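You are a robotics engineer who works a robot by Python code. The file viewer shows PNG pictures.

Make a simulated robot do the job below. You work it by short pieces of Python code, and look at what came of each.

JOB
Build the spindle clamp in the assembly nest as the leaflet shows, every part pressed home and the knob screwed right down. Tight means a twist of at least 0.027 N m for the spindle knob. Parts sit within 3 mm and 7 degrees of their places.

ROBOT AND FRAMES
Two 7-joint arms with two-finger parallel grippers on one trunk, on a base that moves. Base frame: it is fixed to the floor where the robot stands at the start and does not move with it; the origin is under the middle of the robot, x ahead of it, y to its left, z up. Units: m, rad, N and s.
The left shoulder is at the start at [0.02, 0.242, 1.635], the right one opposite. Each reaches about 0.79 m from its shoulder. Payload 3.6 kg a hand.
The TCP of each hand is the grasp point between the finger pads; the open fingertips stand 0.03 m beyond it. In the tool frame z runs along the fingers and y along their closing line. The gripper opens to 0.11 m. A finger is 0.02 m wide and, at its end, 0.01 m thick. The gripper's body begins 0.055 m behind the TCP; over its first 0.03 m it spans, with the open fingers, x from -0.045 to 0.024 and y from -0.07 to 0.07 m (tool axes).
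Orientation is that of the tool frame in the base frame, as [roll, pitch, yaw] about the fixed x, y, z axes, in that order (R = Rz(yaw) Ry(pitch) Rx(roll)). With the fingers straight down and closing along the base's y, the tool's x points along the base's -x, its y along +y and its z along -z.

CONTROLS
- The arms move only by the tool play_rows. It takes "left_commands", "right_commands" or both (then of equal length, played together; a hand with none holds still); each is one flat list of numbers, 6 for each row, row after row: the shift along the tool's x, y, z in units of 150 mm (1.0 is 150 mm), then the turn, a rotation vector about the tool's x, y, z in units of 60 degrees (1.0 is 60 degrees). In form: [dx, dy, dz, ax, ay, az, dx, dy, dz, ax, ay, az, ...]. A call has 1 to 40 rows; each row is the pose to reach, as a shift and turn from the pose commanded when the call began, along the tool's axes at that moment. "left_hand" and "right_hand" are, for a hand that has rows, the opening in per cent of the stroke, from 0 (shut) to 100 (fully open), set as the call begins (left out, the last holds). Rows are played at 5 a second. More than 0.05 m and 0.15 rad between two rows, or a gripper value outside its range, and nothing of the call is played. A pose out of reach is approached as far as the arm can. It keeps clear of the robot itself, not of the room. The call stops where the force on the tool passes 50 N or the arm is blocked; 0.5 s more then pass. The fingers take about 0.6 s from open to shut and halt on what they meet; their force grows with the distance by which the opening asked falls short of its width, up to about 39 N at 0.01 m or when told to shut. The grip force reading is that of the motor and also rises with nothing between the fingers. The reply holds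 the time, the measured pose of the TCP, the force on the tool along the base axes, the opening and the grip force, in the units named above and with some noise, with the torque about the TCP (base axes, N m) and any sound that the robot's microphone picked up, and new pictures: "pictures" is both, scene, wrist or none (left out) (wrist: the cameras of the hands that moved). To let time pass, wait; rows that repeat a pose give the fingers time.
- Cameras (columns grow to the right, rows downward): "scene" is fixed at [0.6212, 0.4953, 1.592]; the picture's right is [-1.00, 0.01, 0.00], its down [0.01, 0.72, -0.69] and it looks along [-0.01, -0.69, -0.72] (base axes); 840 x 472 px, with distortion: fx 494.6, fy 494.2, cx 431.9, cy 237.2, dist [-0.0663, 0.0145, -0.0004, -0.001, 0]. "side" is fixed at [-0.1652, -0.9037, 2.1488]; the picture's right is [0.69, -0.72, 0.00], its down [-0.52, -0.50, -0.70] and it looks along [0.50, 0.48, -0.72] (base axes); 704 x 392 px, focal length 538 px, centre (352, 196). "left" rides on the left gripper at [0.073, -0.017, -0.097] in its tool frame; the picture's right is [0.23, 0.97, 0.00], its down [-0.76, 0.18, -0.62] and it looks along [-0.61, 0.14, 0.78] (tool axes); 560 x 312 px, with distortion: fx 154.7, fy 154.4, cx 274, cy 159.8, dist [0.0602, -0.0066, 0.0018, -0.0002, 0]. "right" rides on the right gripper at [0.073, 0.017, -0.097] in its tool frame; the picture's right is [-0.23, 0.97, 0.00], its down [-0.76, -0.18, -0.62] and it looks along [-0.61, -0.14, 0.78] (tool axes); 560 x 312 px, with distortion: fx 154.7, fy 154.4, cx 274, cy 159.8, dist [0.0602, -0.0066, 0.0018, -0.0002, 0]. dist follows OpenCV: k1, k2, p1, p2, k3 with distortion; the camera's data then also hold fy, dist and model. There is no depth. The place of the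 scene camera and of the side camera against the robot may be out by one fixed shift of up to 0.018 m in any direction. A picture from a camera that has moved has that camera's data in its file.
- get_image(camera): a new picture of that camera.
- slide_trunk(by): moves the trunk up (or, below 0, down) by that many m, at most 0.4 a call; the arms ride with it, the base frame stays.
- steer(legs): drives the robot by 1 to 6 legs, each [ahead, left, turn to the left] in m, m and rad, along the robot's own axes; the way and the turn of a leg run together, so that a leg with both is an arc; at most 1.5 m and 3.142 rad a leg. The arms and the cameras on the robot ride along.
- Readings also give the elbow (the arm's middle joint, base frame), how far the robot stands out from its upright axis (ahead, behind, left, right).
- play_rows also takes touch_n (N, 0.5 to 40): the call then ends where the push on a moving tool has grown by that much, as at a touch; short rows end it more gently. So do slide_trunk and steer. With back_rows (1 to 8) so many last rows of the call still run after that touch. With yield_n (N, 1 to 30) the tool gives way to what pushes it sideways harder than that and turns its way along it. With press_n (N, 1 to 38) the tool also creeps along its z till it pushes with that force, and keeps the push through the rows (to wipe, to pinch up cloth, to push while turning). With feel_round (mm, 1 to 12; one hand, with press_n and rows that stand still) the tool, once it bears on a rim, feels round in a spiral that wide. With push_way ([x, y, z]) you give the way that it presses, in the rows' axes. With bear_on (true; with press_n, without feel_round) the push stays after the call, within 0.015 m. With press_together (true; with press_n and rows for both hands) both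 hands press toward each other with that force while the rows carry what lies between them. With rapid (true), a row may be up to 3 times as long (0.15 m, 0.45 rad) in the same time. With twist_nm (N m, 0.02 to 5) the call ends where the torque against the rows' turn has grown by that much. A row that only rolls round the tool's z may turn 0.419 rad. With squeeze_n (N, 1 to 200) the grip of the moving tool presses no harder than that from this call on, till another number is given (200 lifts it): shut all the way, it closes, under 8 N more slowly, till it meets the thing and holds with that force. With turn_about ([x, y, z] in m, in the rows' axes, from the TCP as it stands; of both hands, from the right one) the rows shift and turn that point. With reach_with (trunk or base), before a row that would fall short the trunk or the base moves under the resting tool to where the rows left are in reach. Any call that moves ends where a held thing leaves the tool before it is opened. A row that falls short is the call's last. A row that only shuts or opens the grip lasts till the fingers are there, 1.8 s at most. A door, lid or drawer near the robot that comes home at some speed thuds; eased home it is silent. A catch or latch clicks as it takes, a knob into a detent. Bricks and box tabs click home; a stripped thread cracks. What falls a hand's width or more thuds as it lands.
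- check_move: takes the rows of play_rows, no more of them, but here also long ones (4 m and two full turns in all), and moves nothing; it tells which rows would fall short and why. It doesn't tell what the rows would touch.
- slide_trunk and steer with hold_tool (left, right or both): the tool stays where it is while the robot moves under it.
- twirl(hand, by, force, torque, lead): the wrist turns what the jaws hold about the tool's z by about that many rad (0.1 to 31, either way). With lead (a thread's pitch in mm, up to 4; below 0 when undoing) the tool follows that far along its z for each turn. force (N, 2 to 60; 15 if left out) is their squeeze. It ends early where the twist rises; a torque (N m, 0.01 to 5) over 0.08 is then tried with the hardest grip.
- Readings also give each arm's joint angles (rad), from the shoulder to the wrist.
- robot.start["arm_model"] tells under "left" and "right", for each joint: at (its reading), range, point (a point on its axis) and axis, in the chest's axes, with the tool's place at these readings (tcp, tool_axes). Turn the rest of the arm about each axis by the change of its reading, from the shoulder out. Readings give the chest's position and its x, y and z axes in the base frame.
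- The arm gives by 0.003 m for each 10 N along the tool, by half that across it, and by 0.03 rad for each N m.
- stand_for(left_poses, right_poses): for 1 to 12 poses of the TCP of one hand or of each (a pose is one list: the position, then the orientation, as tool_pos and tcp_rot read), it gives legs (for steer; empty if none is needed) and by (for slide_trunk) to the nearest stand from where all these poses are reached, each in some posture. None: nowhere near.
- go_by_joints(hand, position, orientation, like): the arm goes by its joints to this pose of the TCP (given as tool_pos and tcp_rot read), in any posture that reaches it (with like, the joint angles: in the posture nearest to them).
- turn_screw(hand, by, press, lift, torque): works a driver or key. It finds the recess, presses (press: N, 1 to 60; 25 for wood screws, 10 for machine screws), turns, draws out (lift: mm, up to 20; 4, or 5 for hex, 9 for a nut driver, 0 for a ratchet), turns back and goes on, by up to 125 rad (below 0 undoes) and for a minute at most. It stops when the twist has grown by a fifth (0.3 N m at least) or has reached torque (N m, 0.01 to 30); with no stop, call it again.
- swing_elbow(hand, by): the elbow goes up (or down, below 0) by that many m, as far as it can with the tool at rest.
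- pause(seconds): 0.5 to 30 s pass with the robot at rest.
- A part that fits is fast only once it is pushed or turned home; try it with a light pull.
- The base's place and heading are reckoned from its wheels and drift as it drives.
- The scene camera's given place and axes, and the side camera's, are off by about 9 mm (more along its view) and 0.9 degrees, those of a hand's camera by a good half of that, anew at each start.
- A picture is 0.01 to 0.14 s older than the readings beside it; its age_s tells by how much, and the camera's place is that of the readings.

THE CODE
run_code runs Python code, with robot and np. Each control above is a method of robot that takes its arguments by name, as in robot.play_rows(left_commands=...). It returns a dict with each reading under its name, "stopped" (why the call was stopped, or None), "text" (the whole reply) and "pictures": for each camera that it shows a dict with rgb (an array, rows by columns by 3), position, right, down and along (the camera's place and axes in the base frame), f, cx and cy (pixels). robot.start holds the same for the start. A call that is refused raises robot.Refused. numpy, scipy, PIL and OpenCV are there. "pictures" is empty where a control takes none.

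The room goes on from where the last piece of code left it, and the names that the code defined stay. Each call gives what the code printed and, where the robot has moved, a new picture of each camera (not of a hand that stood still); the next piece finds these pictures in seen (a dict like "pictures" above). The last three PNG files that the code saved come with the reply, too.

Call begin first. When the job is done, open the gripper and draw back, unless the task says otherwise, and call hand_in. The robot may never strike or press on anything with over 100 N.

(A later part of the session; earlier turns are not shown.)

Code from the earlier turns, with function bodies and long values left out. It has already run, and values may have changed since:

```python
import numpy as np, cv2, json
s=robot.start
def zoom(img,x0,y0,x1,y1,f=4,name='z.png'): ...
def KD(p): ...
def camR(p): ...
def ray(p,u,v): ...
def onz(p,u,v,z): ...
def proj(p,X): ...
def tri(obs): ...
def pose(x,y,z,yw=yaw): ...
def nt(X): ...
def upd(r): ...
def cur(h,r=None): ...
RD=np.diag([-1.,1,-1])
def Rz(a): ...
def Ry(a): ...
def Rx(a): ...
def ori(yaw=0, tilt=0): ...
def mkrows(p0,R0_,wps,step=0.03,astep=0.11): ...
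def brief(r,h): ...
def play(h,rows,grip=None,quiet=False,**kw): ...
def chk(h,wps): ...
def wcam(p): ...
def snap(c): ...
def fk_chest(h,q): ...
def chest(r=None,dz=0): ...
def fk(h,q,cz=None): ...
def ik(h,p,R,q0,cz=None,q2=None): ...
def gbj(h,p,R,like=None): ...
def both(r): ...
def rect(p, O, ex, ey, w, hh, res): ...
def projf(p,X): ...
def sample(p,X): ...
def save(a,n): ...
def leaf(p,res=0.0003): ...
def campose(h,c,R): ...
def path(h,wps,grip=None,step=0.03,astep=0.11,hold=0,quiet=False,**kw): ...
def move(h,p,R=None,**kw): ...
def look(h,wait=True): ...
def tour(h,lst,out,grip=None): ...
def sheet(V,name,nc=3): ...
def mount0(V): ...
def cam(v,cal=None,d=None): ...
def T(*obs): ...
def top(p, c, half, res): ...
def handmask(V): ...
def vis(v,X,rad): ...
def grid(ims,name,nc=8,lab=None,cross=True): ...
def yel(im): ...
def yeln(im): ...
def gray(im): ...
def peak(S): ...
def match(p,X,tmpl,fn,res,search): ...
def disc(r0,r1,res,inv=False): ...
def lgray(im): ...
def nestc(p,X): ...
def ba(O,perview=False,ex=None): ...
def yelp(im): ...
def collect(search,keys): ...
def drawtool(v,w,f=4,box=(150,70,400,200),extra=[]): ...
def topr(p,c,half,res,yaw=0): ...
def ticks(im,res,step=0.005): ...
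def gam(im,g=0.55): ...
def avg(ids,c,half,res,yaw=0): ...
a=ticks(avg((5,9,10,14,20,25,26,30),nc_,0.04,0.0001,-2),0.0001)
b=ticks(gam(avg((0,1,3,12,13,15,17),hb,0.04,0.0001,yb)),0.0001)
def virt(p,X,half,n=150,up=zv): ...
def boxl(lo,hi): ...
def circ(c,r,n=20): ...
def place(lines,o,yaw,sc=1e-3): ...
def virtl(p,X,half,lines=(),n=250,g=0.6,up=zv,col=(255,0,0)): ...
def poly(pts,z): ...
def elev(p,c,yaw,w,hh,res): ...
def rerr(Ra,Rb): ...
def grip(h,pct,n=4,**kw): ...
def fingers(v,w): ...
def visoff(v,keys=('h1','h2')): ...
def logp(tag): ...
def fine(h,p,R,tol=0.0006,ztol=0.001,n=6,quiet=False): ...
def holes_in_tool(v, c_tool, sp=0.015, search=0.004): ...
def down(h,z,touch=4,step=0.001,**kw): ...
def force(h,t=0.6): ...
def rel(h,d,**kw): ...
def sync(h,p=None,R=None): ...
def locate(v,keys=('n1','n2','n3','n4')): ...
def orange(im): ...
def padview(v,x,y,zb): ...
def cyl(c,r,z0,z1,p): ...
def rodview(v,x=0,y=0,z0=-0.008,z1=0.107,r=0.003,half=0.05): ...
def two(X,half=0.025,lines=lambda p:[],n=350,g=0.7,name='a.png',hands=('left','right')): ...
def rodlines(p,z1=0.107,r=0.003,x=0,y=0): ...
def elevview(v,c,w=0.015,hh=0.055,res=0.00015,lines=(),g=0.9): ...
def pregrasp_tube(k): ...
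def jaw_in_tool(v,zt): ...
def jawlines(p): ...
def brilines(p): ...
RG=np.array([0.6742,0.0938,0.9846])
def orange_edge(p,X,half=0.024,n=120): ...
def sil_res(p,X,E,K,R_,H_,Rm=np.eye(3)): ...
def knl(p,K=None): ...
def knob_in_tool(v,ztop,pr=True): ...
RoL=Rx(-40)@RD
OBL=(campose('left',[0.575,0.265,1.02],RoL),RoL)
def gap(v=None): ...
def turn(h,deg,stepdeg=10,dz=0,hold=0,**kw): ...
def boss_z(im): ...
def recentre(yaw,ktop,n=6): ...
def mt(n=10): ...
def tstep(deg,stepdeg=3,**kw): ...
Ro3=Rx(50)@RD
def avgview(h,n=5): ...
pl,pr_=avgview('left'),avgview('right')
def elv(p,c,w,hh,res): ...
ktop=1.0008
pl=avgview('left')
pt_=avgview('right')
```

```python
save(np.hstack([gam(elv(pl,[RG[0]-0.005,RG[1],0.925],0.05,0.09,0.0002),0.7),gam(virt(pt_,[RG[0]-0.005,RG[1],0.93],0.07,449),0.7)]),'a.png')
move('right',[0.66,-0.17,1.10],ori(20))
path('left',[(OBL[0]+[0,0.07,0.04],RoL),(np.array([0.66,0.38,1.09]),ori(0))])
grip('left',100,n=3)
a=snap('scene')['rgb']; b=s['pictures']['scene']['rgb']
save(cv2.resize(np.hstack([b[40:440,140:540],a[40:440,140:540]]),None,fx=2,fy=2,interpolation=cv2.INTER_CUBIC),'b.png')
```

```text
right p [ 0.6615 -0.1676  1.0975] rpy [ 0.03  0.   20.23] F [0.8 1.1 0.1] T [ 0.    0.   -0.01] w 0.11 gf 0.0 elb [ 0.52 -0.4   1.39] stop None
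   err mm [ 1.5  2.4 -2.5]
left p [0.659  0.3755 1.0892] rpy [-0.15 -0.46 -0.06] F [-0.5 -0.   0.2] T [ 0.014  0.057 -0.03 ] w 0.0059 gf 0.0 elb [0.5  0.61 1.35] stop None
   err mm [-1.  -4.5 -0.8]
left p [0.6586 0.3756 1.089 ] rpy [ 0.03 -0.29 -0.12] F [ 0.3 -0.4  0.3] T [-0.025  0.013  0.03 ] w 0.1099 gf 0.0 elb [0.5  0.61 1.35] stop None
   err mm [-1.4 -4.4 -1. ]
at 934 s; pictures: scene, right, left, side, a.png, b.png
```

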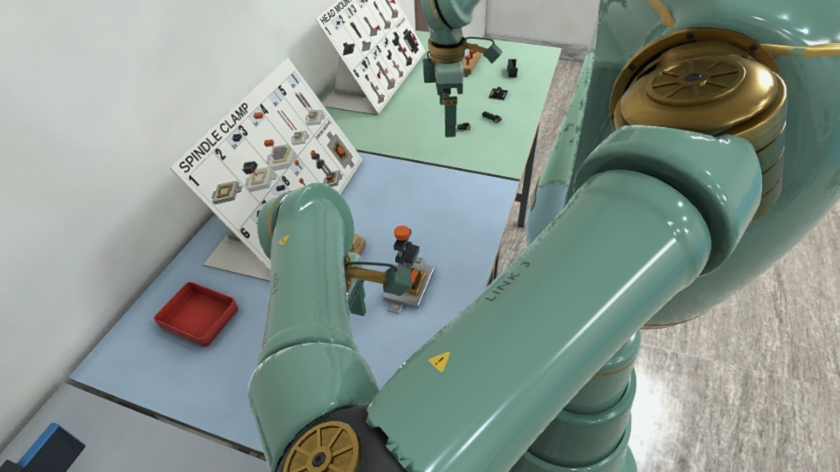

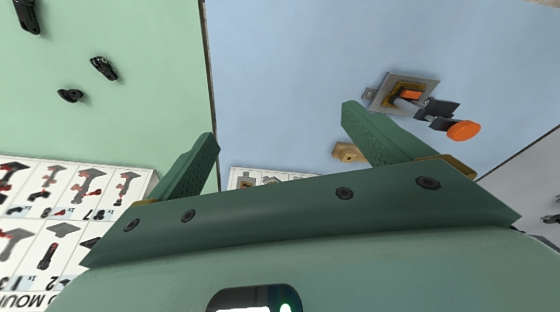

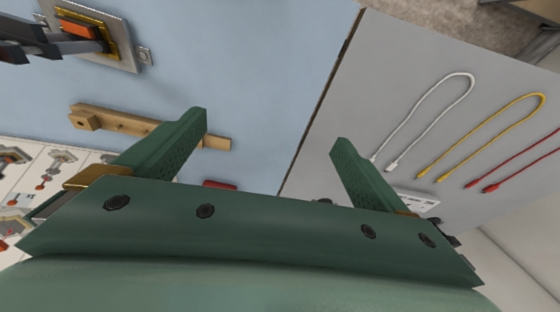

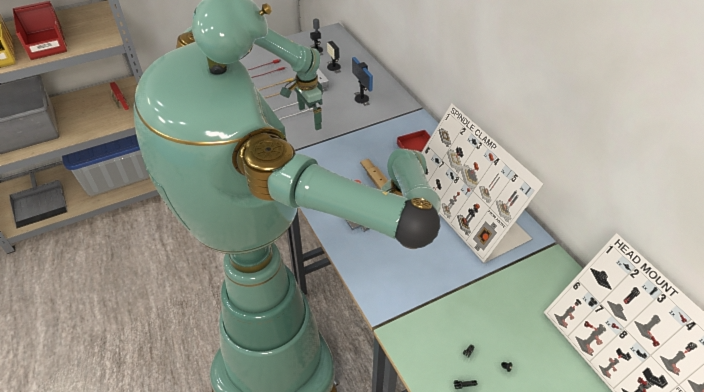

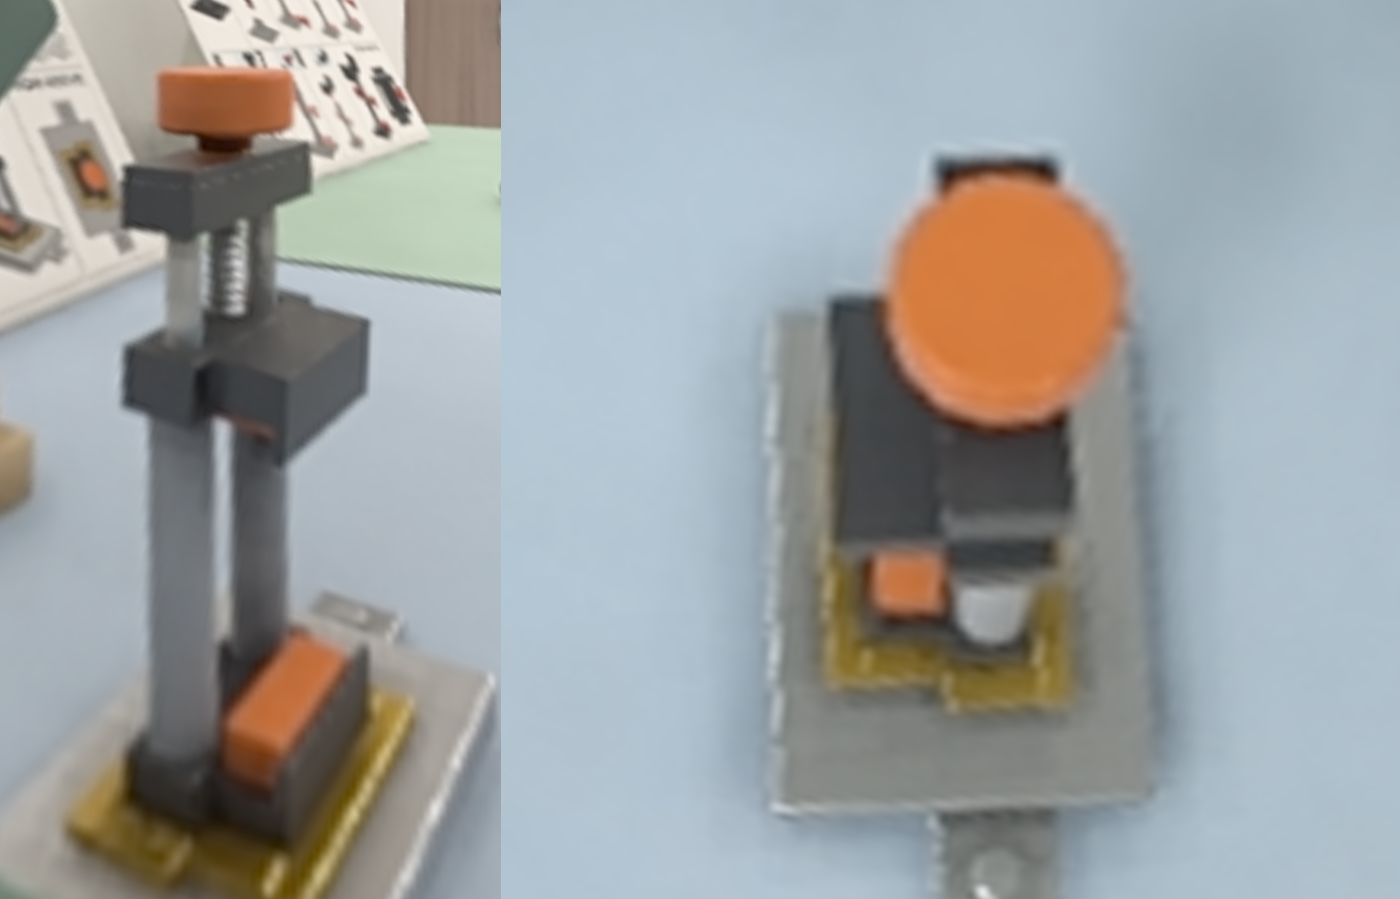

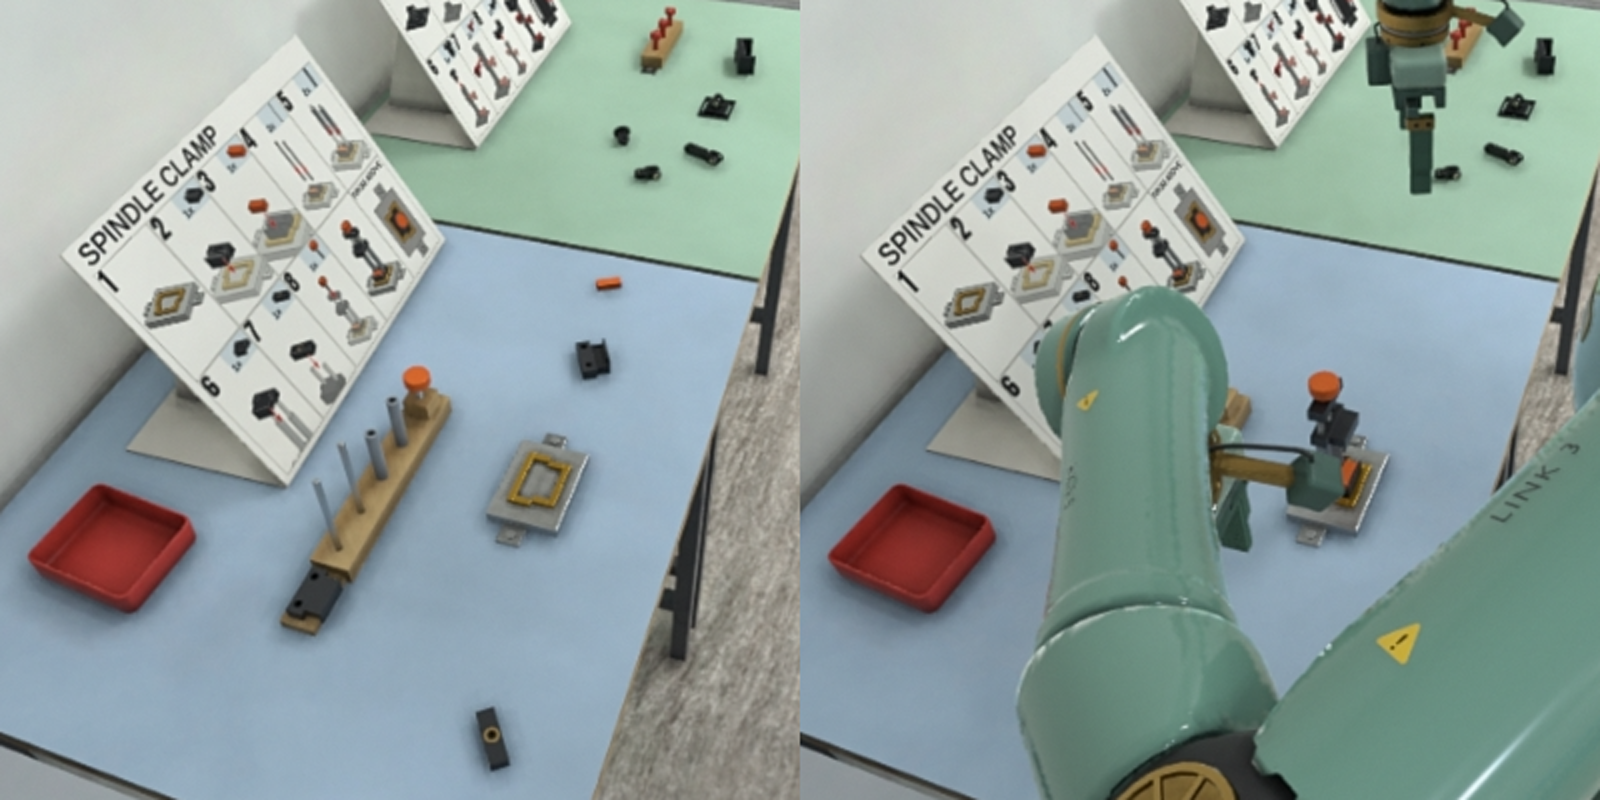

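Request:
hand_in()

```text
Handed in.
```

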